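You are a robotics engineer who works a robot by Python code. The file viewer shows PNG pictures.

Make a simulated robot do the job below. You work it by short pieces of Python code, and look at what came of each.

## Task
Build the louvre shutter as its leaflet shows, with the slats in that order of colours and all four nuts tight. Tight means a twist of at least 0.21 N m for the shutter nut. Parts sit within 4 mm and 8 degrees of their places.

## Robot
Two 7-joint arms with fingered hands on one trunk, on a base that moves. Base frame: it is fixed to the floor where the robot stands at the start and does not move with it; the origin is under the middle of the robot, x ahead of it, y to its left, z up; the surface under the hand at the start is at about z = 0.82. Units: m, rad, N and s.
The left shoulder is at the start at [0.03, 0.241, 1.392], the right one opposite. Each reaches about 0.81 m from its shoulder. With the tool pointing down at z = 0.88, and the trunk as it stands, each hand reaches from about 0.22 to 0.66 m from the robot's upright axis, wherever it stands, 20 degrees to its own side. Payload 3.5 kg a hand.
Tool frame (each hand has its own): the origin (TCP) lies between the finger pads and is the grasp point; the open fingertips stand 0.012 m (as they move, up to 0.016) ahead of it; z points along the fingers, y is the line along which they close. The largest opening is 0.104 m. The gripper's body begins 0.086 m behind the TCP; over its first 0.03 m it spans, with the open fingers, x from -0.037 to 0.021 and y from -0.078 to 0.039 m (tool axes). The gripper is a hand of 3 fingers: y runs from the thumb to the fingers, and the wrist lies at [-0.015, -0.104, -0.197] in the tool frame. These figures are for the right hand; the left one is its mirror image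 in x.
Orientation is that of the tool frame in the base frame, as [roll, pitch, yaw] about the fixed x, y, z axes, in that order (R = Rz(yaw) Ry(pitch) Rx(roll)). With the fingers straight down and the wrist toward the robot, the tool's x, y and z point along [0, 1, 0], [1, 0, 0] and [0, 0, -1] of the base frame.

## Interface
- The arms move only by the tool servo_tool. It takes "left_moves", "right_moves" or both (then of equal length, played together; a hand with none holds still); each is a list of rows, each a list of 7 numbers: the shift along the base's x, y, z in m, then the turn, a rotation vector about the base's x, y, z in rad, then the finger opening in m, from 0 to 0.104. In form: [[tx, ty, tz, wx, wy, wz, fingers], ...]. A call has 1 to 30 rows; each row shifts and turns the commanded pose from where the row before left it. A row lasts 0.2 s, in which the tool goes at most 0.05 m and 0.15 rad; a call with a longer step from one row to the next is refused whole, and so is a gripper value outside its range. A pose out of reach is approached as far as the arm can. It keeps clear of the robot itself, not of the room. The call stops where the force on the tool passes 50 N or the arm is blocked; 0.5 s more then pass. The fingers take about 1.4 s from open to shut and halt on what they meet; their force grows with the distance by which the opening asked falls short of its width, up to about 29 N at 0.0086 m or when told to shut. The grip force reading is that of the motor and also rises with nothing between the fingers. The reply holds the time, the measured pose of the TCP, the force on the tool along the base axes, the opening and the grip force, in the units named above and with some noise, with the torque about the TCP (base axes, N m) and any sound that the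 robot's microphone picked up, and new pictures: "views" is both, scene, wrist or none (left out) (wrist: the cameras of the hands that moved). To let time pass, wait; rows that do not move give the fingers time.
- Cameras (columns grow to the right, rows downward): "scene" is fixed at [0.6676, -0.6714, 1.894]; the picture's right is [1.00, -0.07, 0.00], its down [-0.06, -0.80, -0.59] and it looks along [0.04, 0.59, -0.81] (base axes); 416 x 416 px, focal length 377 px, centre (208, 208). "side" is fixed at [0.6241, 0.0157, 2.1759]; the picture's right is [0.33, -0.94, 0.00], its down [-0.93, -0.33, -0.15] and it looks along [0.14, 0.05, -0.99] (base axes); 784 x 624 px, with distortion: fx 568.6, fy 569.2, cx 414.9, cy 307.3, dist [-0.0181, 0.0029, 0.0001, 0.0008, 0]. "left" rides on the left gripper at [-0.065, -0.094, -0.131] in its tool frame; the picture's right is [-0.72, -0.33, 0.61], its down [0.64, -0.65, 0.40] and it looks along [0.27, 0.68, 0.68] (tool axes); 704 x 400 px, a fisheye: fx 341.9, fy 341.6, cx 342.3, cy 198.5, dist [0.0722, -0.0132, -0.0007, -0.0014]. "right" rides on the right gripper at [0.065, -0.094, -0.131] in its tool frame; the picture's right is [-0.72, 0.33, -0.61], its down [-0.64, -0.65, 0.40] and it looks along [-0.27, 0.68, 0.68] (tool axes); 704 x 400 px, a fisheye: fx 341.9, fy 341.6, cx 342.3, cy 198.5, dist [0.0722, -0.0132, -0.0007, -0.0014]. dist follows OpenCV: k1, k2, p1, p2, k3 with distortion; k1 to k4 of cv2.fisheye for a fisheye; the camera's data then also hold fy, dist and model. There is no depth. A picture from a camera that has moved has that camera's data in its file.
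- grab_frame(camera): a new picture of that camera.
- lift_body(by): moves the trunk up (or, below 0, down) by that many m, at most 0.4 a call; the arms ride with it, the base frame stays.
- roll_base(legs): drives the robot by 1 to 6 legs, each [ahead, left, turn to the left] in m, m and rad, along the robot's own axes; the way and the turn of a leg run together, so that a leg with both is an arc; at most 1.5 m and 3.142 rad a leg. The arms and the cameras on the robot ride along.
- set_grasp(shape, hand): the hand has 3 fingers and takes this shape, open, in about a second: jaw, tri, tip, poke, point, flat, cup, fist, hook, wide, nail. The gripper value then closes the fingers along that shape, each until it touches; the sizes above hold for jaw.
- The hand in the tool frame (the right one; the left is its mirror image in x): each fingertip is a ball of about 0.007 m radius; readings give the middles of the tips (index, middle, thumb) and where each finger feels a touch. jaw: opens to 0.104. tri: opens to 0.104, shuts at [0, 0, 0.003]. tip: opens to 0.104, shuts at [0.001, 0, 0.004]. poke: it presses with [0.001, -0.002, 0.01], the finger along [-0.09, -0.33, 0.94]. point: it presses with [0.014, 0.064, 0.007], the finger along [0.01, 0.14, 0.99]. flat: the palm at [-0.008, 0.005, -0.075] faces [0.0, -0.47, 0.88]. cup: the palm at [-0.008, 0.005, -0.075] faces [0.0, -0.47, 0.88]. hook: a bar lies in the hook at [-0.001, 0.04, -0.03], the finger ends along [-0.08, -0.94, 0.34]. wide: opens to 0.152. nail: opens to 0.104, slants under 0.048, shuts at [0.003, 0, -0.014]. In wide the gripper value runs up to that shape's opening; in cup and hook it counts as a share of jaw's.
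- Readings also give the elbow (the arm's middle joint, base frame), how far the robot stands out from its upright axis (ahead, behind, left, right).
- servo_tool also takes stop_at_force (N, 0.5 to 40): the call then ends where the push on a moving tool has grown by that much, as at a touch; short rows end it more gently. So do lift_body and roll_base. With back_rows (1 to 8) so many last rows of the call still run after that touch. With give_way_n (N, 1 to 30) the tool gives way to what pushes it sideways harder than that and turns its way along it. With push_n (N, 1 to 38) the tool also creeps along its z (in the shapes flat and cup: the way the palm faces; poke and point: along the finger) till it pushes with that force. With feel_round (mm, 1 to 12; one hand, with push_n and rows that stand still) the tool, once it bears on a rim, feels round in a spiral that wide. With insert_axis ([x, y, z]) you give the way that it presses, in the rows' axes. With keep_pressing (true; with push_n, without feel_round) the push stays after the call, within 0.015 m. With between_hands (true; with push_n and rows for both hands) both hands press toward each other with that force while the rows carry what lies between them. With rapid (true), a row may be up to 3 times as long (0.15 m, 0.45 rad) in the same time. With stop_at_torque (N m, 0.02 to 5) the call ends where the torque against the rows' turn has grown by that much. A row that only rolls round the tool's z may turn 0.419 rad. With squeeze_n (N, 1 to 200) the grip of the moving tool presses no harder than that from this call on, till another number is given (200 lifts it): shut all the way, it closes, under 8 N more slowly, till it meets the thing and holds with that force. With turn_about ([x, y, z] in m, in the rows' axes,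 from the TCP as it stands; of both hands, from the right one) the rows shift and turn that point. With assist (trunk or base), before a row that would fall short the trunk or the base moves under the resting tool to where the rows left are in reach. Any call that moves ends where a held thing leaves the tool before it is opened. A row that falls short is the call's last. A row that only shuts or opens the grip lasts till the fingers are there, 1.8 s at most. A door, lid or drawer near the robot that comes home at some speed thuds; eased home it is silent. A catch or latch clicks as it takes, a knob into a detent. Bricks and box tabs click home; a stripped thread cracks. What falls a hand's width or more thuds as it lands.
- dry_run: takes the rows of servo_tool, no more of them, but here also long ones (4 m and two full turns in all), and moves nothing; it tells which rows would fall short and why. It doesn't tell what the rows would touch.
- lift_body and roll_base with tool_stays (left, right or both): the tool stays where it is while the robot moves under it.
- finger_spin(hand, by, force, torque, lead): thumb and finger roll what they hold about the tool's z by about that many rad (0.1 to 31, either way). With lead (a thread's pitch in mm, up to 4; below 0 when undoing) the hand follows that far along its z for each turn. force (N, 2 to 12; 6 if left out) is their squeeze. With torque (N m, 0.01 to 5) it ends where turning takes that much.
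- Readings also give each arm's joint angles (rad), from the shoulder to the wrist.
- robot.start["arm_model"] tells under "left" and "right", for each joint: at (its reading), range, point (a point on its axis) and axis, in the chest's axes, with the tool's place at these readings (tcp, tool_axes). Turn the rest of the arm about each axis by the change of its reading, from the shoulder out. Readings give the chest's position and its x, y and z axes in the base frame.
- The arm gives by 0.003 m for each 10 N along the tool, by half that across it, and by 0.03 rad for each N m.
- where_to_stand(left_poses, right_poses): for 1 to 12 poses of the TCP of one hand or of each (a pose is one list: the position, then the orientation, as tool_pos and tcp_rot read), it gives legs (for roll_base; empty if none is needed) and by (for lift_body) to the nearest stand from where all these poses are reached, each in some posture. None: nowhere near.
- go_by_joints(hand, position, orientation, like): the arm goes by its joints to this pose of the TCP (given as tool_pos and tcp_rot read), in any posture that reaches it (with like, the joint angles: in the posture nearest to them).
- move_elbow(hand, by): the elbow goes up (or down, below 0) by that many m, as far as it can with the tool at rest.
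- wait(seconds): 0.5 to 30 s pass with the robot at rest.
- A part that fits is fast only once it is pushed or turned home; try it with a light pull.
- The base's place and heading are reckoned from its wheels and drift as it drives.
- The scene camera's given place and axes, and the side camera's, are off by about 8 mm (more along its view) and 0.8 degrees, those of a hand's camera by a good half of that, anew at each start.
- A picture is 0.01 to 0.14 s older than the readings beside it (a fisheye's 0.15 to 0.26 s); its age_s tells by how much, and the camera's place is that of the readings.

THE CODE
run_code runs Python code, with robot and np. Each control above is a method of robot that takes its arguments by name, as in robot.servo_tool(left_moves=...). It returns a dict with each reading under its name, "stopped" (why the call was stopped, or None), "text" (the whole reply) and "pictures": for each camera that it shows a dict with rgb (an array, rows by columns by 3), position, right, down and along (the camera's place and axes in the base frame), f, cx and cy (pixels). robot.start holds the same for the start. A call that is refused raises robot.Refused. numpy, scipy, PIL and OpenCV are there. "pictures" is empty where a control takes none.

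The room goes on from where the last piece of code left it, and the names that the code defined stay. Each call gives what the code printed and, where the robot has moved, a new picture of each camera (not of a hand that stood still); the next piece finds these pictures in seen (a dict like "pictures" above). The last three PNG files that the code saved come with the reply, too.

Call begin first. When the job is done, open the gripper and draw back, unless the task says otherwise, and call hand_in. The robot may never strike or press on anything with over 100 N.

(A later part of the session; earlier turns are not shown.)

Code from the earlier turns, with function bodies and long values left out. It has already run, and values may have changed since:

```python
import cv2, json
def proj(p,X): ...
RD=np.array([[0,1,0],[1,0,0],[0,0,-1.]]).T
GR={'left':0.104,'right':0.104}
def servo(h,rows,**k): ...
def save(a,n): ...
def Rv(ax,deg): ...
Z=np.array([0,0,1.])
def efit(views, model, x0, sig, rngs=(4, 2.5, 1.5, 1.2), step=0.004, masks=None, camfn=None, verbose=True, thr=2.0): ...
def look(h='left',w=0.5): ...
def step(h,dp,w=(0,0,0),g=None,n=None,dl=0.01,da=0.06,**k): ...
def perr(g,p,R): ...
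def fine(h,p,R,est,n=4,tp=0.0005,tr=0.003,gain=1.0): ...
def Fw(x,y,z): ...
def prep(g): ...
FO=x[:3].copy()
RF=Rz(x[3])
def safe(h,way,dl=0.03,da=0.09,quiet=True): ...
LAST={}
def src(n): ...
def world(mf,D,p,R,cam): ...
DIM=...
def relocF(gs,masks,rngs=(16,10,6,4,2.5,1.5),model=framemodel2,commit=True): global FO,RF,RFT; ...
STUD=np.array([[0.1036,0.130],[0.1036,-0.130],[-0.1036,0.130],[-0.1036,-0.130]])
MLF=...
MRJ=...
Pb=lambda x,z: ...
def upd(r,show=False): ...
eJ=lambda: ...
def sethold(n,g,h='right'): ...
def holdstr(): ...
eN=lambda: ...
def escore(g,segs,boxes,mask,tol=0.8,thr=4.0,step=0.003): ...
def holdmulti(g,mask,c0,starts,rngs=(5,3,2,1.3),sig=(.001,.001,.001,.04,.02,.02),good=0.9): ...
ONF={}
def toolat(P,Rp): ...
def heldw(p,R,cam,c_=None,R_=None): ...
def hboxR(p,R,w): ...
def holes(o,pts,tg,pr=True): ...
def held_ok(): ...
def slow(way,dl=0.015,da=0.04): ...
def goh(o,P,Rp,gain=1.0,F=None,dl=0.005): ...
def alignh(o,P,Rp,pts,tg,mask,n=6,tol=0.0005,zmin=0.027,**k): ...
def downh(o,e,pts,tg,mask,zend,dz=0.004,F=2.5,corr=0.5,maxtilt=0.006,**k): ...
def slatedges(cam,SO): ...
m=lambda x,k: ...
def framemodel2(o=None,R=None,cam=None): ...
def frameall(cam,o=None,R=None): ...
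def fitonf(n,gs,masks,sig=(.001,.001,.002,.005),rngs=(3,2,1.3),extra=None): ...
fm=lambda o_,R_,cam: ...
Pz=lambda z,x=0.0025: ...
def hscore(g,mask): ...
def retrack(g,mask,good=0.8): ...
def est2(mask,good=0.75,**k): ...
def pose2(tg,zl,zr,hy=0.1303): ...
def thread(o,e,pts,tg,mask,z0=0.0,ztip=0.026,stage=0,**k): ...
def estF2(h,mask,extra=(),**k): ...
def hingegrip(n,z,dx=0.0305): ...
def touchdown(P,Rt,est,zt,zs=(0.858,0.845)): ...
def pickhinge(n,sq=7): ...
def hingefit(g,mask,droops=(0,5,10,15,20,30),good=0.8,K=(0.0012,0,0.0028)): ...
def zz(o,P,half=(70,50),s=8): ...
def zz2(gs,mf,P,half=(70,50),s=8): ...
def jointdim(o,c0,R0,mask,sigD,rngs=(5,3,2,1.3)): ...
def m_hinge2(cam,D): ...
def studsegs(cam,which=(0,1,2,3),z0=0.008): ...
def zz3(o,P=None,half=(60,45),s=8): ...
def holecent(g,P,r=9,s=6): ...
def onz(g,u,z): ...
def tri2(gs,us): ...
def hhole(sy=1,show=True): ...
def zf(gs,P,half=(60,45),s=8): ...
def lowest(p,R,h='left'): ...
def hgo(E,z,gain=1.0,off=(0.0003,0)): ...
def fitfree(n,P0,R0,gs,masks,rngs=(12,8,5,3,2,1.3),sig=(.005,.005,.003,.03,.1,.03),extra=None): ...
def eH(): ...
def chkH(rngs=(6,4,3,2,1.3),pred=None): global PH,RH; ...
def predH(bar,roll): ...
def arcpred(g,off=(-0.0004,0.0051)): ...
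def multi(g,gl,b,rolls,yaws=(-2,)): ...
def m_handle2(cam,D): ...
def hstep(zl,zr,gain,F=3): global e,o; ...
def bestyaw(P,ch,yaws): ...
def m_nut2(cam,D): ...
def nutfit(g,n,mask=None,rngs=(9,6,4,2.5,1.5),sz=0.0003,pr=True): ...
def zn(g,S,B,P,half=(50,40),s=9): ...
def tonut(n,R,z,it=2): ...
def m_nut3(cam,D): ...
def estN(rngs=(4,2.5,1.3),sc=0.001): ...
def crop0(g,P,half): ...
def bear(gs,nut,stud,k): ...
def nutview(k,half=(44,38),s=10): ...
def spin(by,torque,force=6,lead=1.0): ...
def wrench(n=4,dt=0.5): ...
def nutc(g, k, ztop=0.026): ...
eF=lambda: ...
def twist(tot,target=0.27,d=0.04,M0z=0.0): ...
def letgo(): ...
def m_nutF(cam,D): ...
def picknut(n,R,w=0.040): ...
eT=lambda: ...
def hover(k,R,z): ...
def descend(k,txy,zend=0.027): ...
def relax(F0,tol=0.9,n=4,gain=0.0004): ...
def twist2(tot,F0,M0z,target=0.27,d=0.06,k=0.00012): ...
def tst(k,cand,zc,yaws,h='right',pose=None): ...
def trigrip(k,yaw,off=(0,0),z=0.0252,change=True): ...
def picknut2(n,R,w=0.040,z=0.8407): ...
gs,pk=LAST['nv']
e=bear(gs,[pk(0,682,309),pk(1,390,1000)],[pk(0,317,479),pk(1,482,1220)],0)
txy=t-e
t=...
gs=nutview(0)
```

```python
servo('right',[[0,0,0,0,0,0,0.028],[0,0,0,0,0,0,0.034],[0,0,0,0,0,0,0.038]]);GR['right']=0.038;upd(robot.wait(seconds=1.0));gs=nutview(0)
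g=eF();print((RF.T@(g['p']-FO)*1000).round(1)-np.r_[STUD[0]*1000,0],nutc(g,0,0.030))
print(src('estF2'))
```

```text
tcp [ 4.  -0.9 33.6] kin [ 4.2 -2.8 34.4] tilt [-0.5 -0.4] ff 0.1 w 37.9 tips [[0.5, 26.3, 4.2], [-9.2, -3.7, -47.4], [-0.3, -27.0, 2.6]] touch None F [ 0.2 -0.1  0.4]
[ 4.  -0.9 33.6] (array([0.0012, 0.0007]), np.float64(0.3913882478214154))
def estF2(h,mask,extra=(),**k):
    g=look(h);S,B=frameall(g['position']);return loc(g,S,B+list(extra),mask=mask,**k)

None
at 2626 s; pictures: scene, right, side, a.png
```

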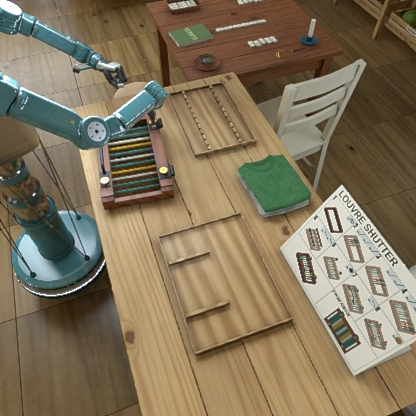

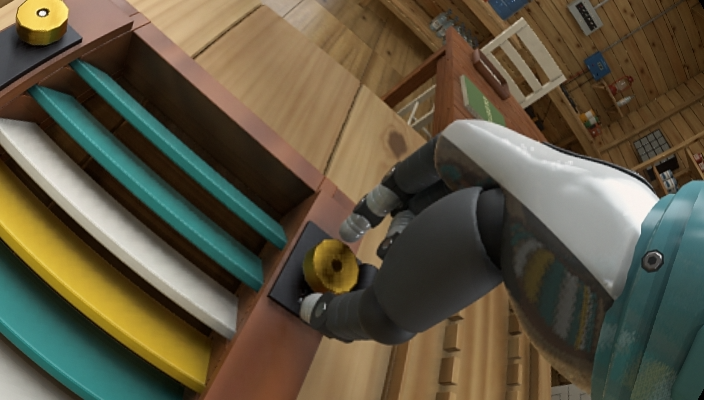

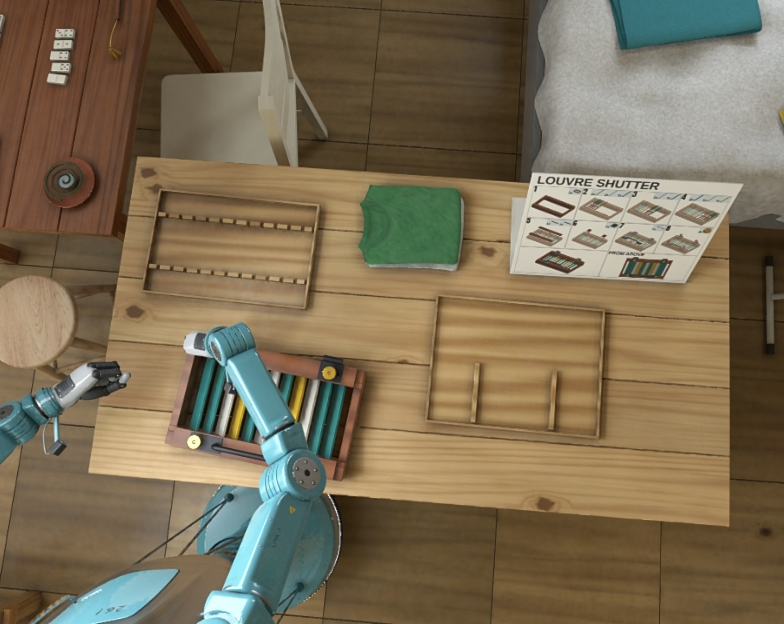

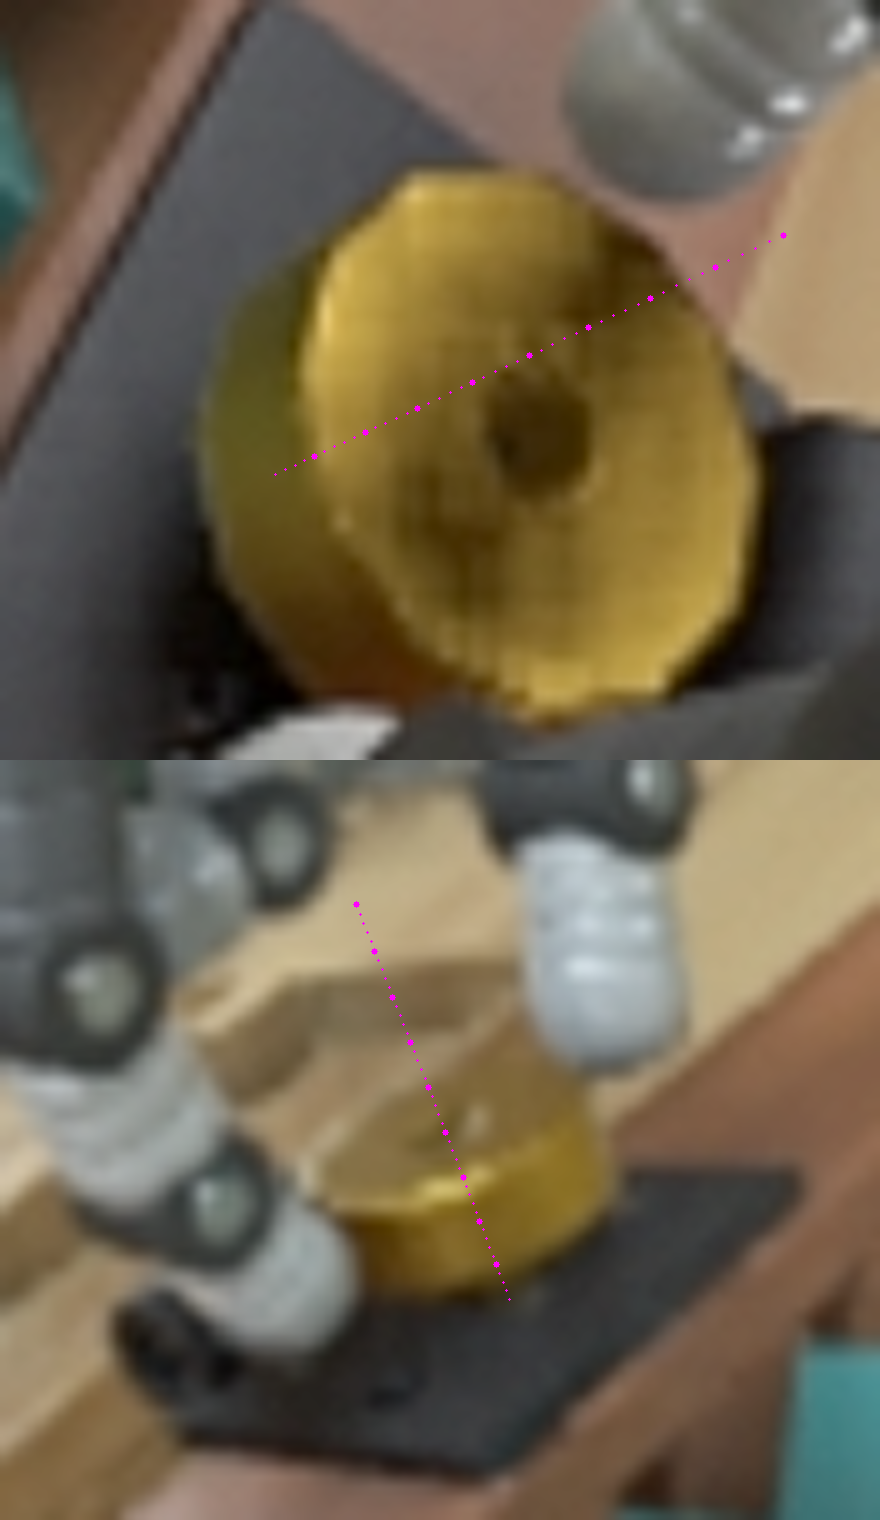

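```python
ONF['N4']=(STUD[0][0],STUD[0][1],0.0303-0.0106,0)
g=look('right');gl=look('left')
for rn in [(3,2,1.5),(10,7,5,3,2,1.5),(14,10,7,5,3,2,1.5)]:
    ims=relocF([g,gl],[MRJ,MLF],model=fm,rngs=rn,commit=False)
save(ims[0],'a.png');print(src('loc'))
```

```text
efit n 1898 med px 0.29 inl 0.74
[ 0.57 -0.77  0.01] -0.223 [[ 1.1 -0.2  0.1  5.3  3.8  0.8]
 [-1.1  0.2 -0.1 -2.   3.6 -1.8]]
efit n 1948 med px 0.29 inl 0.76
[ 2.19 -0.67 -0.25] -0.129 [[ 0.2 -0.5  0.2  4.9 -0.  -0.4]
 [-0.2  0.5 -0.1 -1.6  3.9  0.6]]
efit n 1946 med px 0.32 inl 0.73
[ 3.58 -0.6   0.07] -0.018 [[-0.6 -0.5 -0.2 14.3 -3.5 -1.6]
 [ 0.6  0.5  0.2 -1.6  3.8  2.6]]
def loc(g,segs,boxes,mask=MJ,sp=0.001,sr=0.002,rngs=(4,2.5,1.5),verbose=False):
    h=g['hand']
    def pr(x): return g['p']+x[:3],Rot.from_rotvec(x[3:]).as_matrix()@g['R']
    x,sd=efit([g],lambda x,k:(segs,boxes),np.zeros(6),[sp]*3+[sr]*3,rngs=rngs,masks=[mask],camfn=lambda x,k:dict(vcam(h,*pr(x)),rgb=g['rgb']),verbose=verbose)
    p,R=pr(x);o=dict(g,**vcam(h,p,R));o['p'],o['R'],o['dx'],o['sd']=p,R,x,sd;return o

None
at 2627 s; pictures: scene, side, a.png
```

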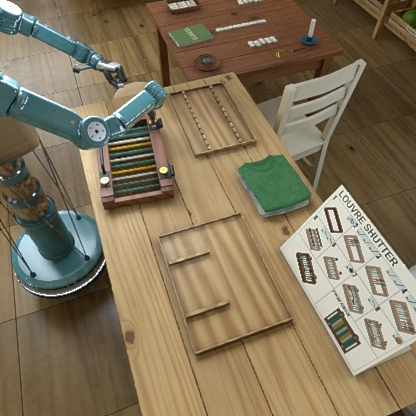

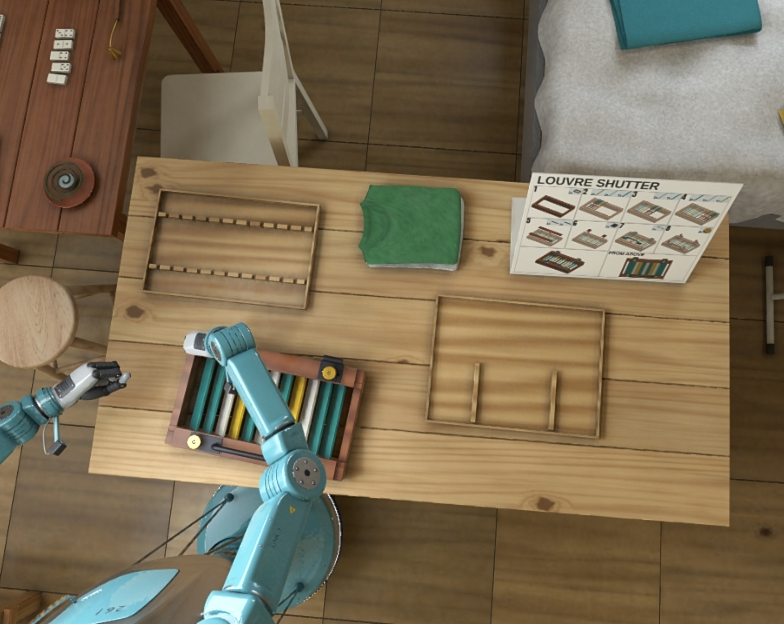

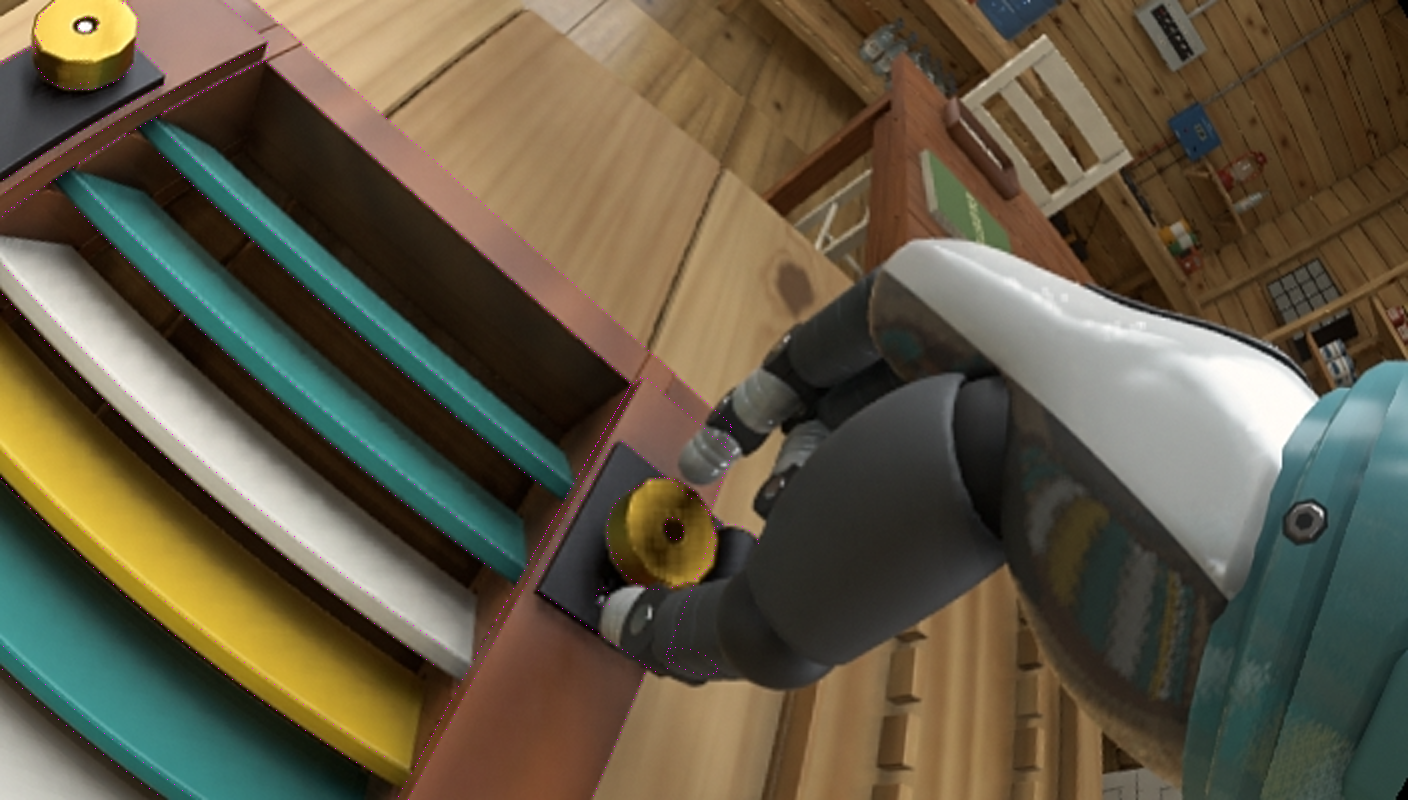

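```python
ims=relocF([g,gl],[MRJ,MLF],model=fm,rngs=(14,10,7,5,3,2,1.5),commit=True)
RN=RF@Rv(Z,90)@RD
def mkN(k,ztop):
    def eN():
        g=look('right')
        m=lambda x,kk:world(m_nut2,[0.0143,0.0106,0.0029],Fw(STUD[k][0]+x[0],STUD[k][1]+x[1],ztop-0.0106),RF,g['position'])
        gg=dict(g,f32b=prep(g));c=max(((escore(gg,*m(np.array([a,b]),0),MRJ),a,b) for a in np.arange(-.004,.0041,.001) for b in np.arange(-.004,.0041,.001)))
        x,sd=efit([g],m,np.array(c[1:]),(.002,.002),rngs=(2.5,1.8,1.3),step=0.0015,masks=[MRJ],verbose=False)
        s=escore(gg,*m(x,0),MRJ);o=dict(g);o['p']=g['p']-RF@np.r_[x,0];o['dx']=np.r_[x,s/1000];return o
    return eN
eN=mkN(0,0.0303)
for i in range(3):
    g=eN();print((RF.T@(g['p']-FO)*1000).round(1)-np.r_[STUD[0]*1000,0],g['dx']*1000)
P0=Fw(STUD[0][0],STUD[0][1]+0.0005,0.029)
dp,w=perr(g,P0+[0,0,0.001],RN);step('right',dp,w*0,dl=0.002,stop_at_force=2.5)
g=fine('right',P0,RN,eN,n=3,tp=0.0007,tr=0.012,gain=0.7)
gs=nutview(0)
```

```text
efit n 1946 med px 0.32 inl 0.73
[ 3.58 -0.6   0.07] -0.018 [[-0.6 -0.5 -0.2 14.3 -3.5 -1.6]
 [ 0.6  0.5  0.2 -1.6  3.8  2.6]]
[-0.8 -0.5 33.4] [ 1.2594 -0.2545  0.5511]
[-0.4 -0.9 33.4] [0.816  0.1437 0.5272]
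[-0.8 -0.3 33.4] [ 1.2365 -0.5274  0.6109]
  fine 0 [-0.3   0.6   1.09] [10.8 -7.9  6.5] dx [ 0.5 -2.2  0.7]
  fine 1 [-0.65 -0.54 -0.05] [6.3 4.7 6.3] dx [ 1.1 -0.9  0.7]
  fine 2 [ 1.19  0.33 -2.1 ] [-6.2 -0.4 -2.7] dx [ 1.7 -0.   0.7]
  fine 3 [ 0.1  -0.32 -0.1 ] [ 3.1 -6.  -1.6] dx [-0.3 -0.7  0.7]
tcp [ 0.   0.3 29.5] kin [ 0.3 -0.6 29.6] tilt [-0.   0.5] ff 0.0 w 37.9 tips [[0.5, 26.3, 4.2], [-9.2, -3.7, -47.4], [-0.3, -27.0, 2.6]] touch None F [-0.3 -0.1  0.1]
at 2634 s; pictures: scene, right, side, a.png
```

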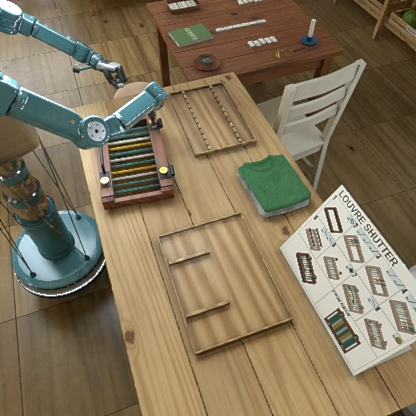

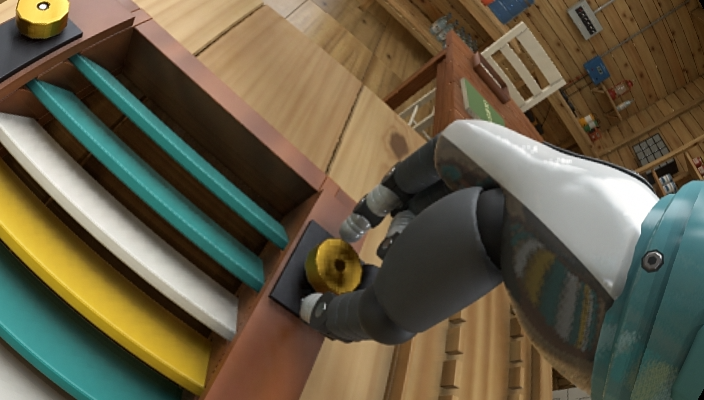

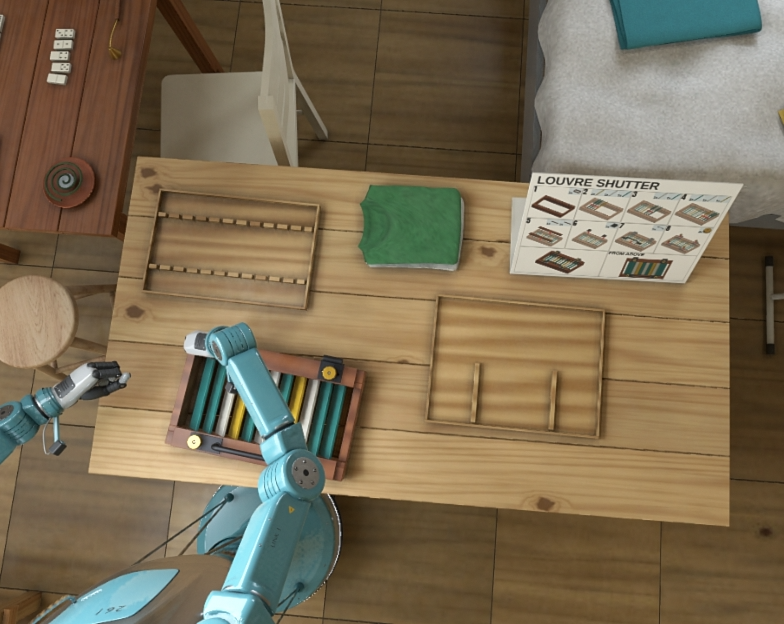

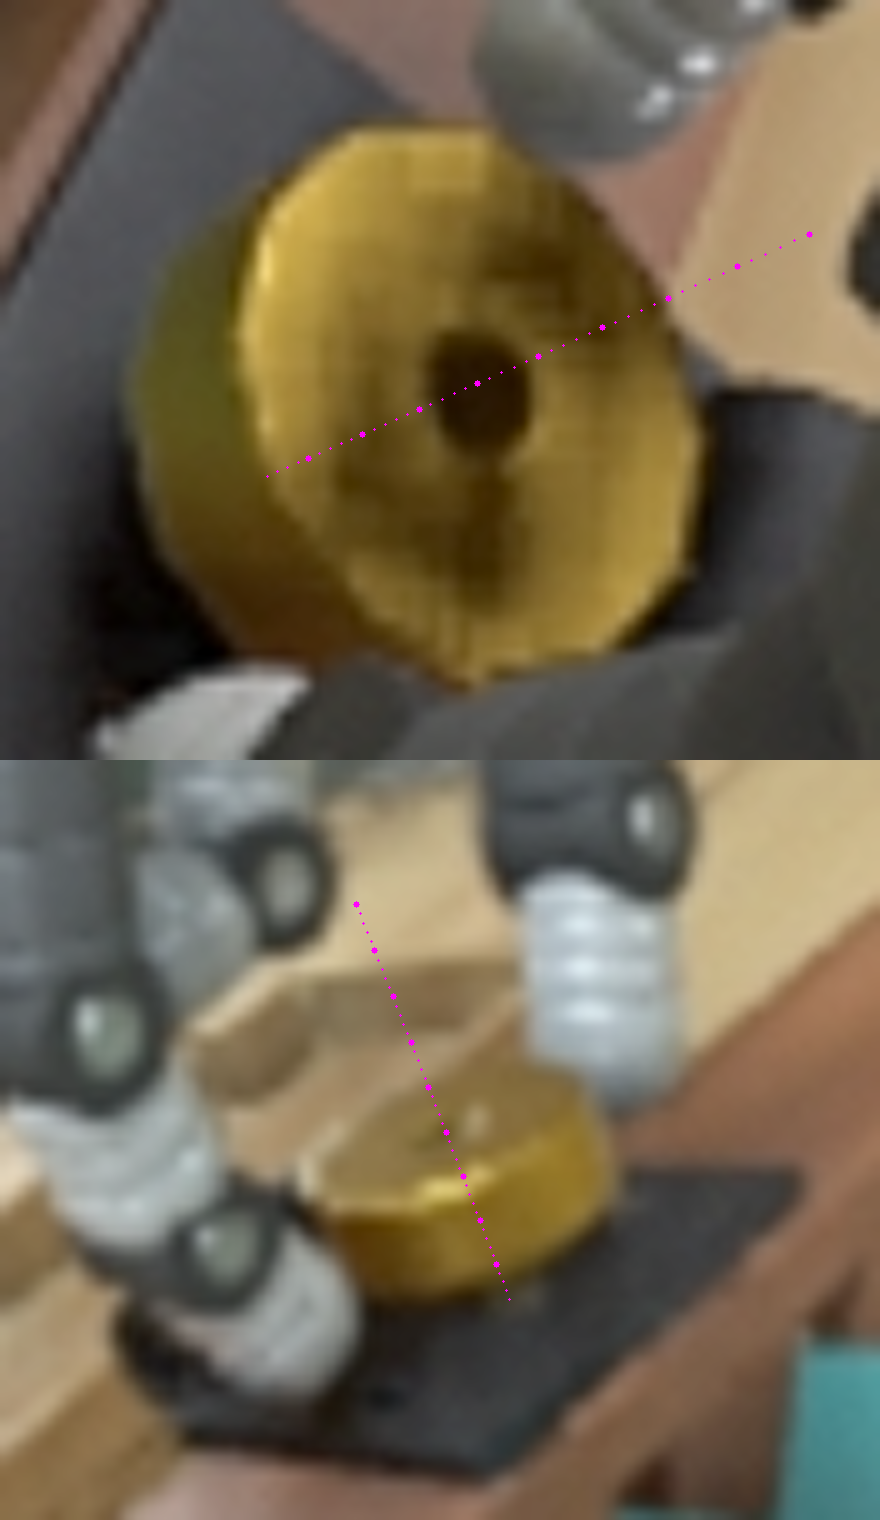

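```python
step('right',[0,0,-0.0007],g=0.034,dl=0.001);servo('right',[[0,0,0,0,0,0,0.034]]*2)
r=spin(6.28,0.06);ONF['N4']=(STUD[0][0],STUD[0][1],0.0293-0.0106,0);gs=nutview(0)
```

```text
stops so far: 1
fingers rolled: 6.266
strokes: 10 | stopped: None | M [-0.03, 0.04, 0.03]
tcp [ 0.5  0.  28. ] kin [ 0.9  0.6 27.3] tilt [0.1 0.6] ff 0.0 w 31.3 tips [[-1.0, 24.2, 3.9], [-8.4, -4.4, -47.2], [-0.2, -24.4, 2.6]] touch None F [-0.  -0.5 -0.4]
at 2659 s; pictures: scene, right, side, a.png
```

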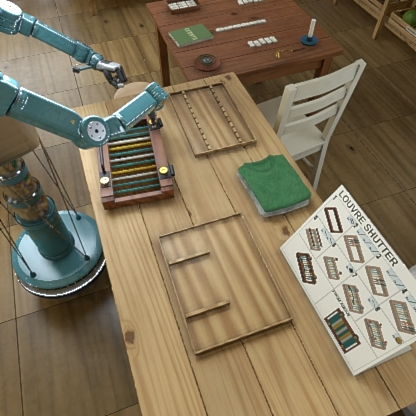

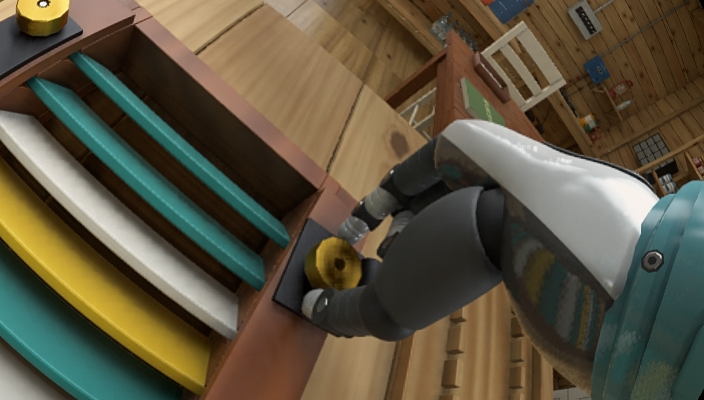

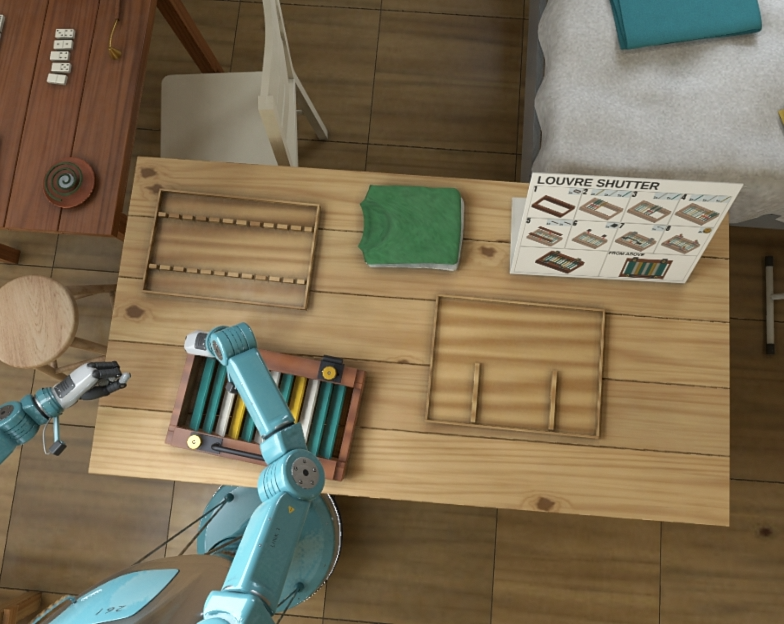

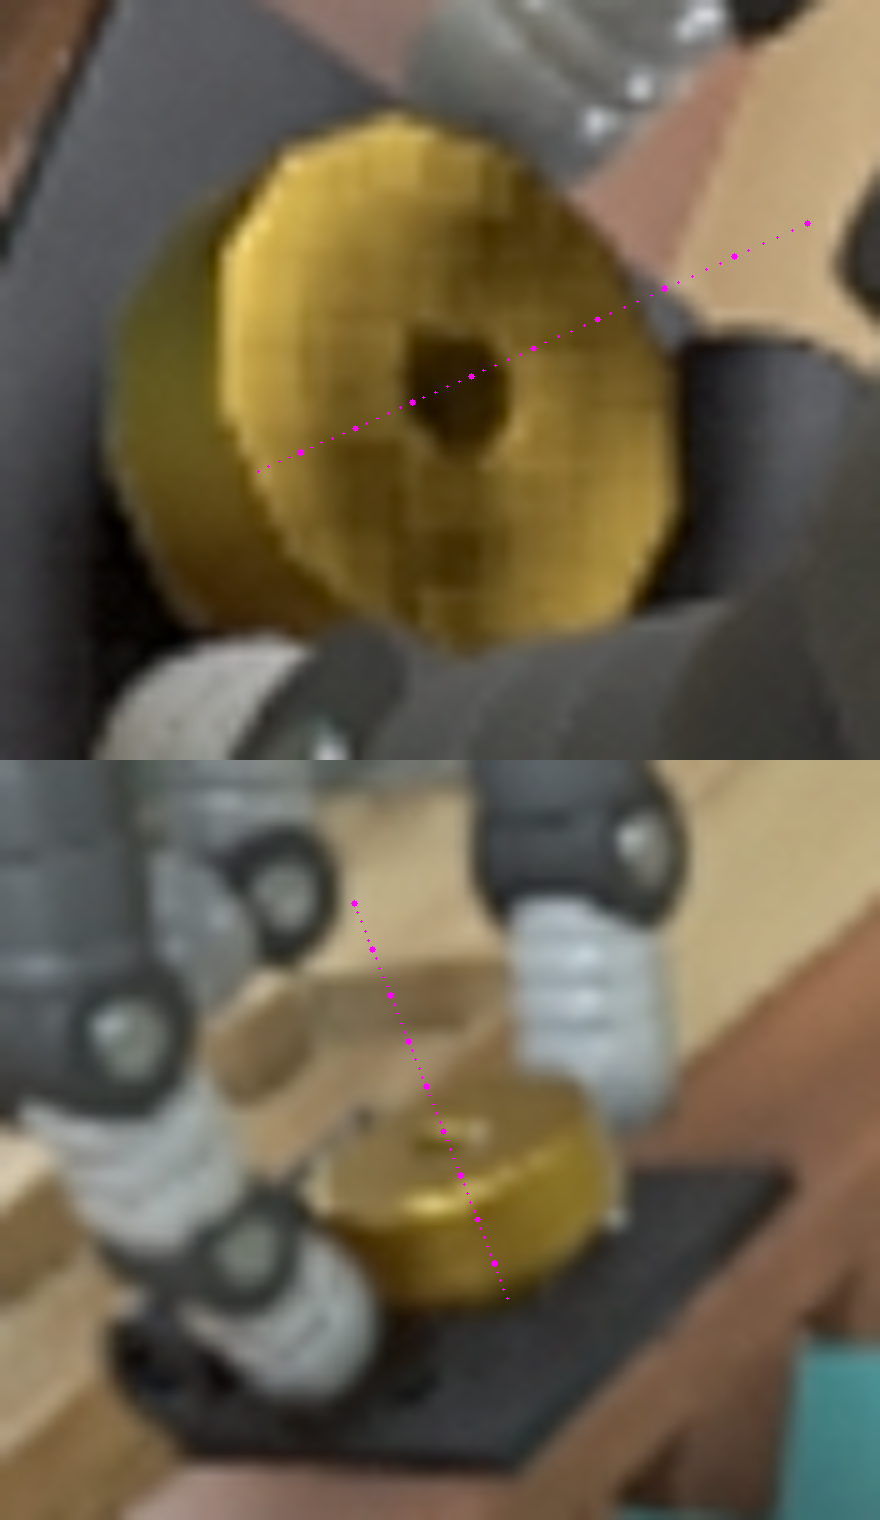

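```python
print({k:np.round(v,4) for k,v in ONF.items()});print(DIM['H1'],DIM['H2'])
HL=[k for k in ('H1','H2') if ONF[k][1]>0][0];old=ONF[HL]
g=look('right');gl=look('left')
ims=fitonf(HL,[g,gl],[MRJ,MLF],sig=(.001,.001,.0005,.05),rngs=(4,3,2,1.3));print(old,ONF[HL])
u=proj(gl,Fw(*STUD[0],0.015)[None])[0]*2
save(np.hstack([ims[0][380:740,480:840],ims[1][int(u[1])-180:int(u[1])+180,int(u[0])-180:int(u[0])+180]]).repeat(2,0).repeat(2,1),'a.png')
```

```text
{'S1': array([ 0.1038, -0.0006,  0.    ,  0.    ]), 'S2': array([-0.103 ,  0.    ,  0.    ,  0.0015]), 'H1': array([0.103 , 0.1303, 0.0081, 0.0022]), 'H2': array([ 0.1033, -0.1301,  0.0079, -0.0214]), 'HA': array([-0.1023,  0.0005,  0.0091, -0.0037]), 'N1': array([ 0.104 , -0.1303,  0.0154,  0.    ]), 'N3': array([-0.1028, -0.1302,  0.016 ,  0.    ]), 'N2': array([-0.1028,  0.1301,  0.016 ,  0.    ]), 'N4': array([0.104 , 0.1301, 0.0187, 0.    ])}
[-0.018   0.0257  0.0536  0.0034  0.0037  0.0179  0.0031  0.0295  0.0077  0.0072  0.0434] [-0.018   0.0257  0.0536  0.0034  0.0037  0.0179  0.0031  0.0295  0.0077  0.0072  0.0434]
efit n 2469 med px 0.30 inl 0.75
  on frame H1 [103.28 130.6    7.82] yaw,roll,pitch [4.97 0.31 0.09] [-0.2 -1.3  0.2 15.9 -5.  -1.6  1.   0.  -0.6 -3.3  2.9  2.8]
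(np.float64(0.10297258316944821), np.float64(0.13028066718524872), np.float64(0.008061842846598746), np.float64(0.0021743840082002635)) (np.float64(0.10328004909570591), np.float64(0.13059616010131844), np.float64(0.007822772231031472), np.float64(0.08678497139003595))
at 2660 s; pictures: scene, side, a.png
```

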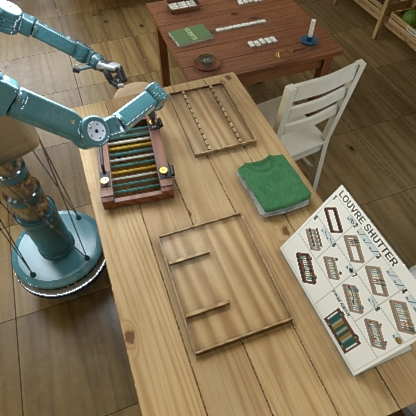

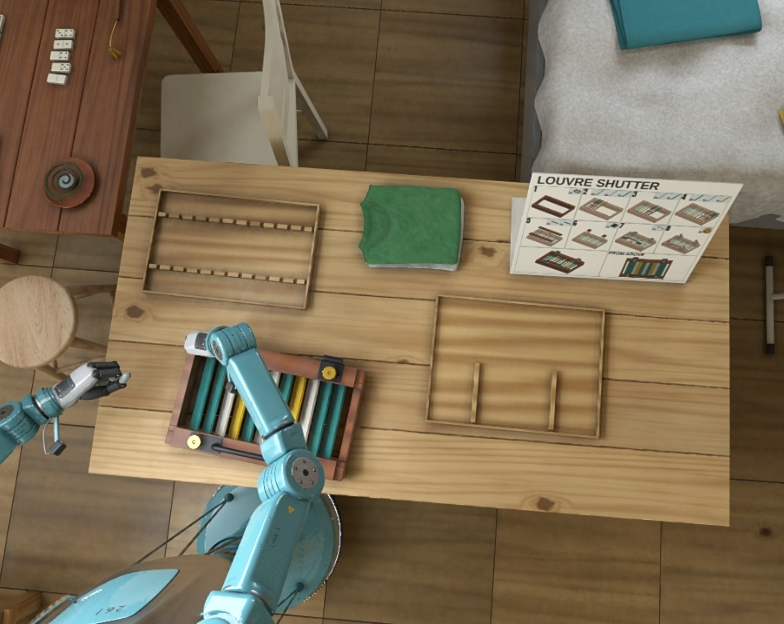

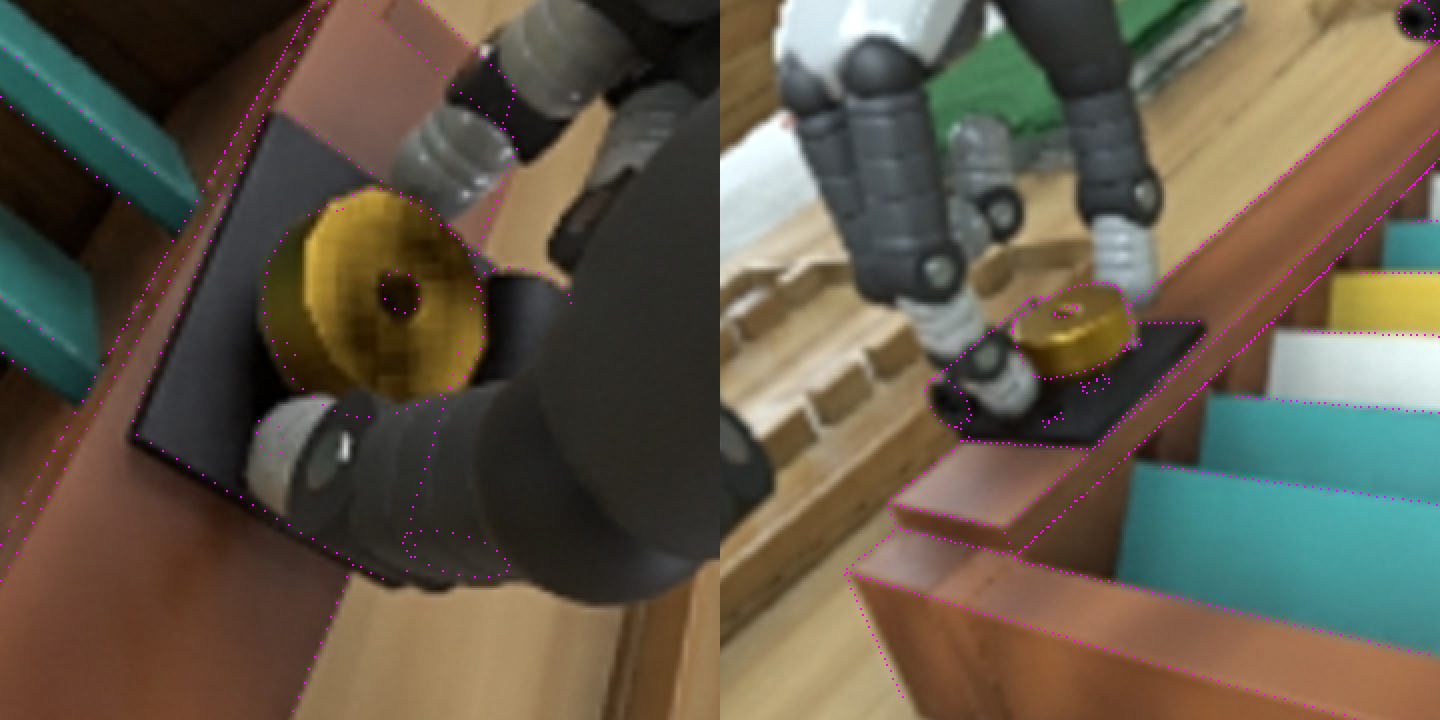

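```python
r=spin(12.5,0.05);ONF['N4']=(STUD[0][0],STUD[0][1],0.0273-0.0106,0)
def hingeyaw(show=True):
    g=look('right');gl=look('left')
    ims=fitonf('H1',[g,gl],[MRJ,MLF],sig=(.001,.001,.0005,.05),rngs=(4,3,2,1.3))
    if show:
        o=[]
        for g_,im in zip((g,gl),ims):
            u=(proj(g_,Fw(*STUD[0],0.015)[None])[0]*2).astype(int);u=np.clip(u,180,[1408-180,800-180]);o.append(im[u[1]-180:u[1]+180,u[0]-180:u[0]+180])
        save(np.hstack(o).repeat(2,0).repeat(2,1),'b.png')
hingeyaw();gs=nutview(0)
```

```text
stops so far: 1
fingers rolled: 12.514
strokes: 20 | stopped: None | M [-0.01, 0.0, -0.04]
efit n 2474 med px 0.30 inl 0.73
  on frame H1 [103.07 130.42   7.71] yaw,roll,pitch [ 5.6  -0.01  1.46] [-0.1 -0.8  0.5 16.8 -5.2 -2.8  1.   0.  -0.6 -3.2  2.9  3. ]
tcp [ 0.6 -0.1 25.8] kin [ 0.9 -0.8 24.8] tilt [0.1 0.6] ff 0.1 w 34.1 tips [[-0.1, 24.8, 4.6], [-9.3, -3.0, -46.9], [-0.3, -23.6, 2.7]] touch None F [ 0.3 -0.3 -0.1]
at 2704 s; pictures: scene, side, b.png, a.png
```

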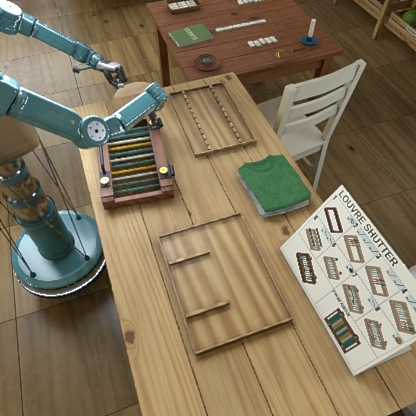

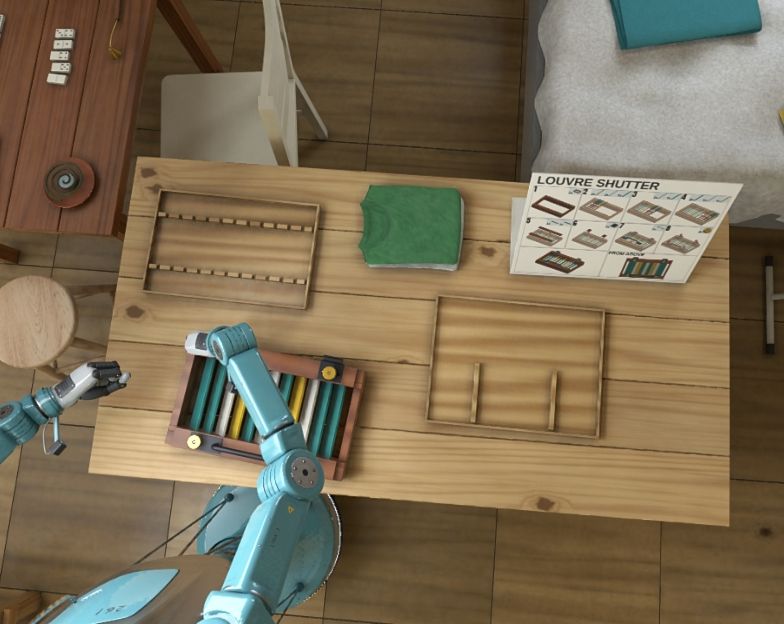

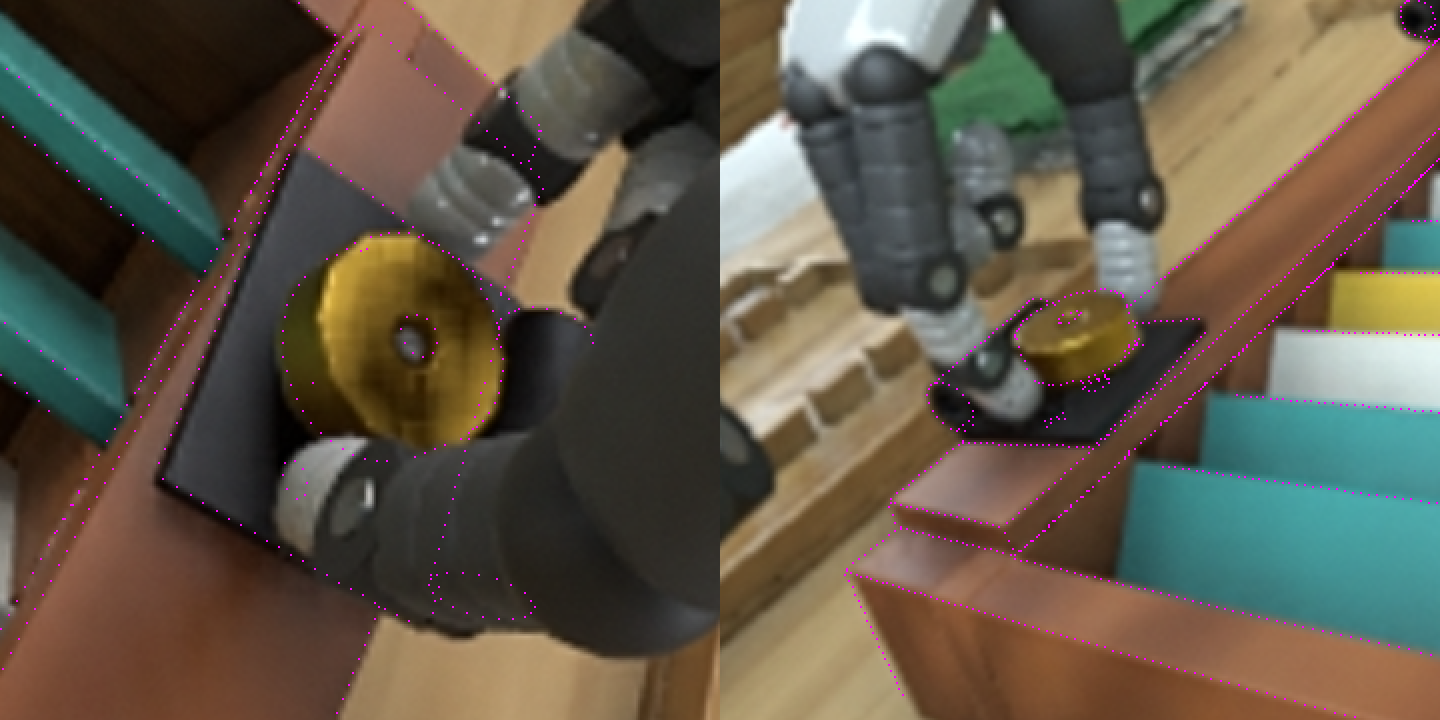

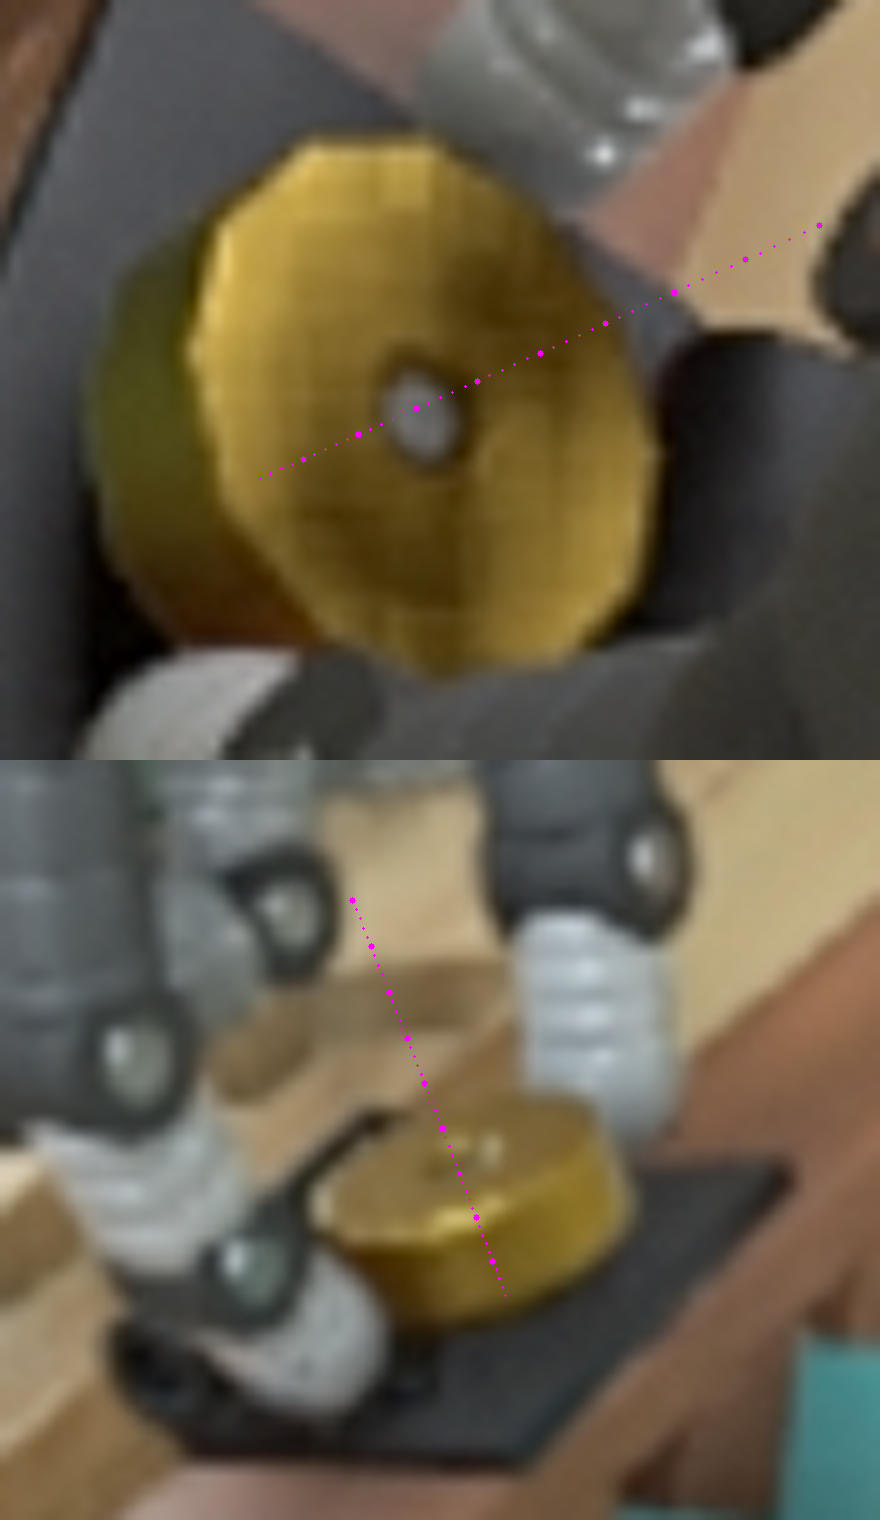

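```python
servo('right',[[0,0,0,0,0,0,0.038]]*2);GR['right']=0.038
step('right',[0,0,0.025],dl=0.005,stop_at_force=3)
safe('right',[(Fw(STUD[0][0]+0.03,STUD[0][1]+0.015,0.06),RN)],dl=0.008)
hingeyaw()
g=look('right');u=proj(g,Fw(*STUD[0],0.012)[None])[0].astype(int);c=g['rgb'][u[1]-60:u[1]+60,u[0]-60:u[0]+60]
save(cv2.resize((255*(c/255.)**0.6).astype(np.uint8),None,fx=8,fy=8,interpolation=cv2.INTER_CUBIC),'a.png')
```

```text
efit n 2466 med px 0.27 inl 0.75
  on frame H1 [103.27 130.46   7.61] yaw,roll,pitch [6.16 0.4  1.13] [ -1.3  -0.6   2.4  12.2 -10.7  -4.2   1.1  -0.   -0.6  -3.4   3.    2.9]
at 2709 s; pictures: scene, right, side, b.png, a.png
```

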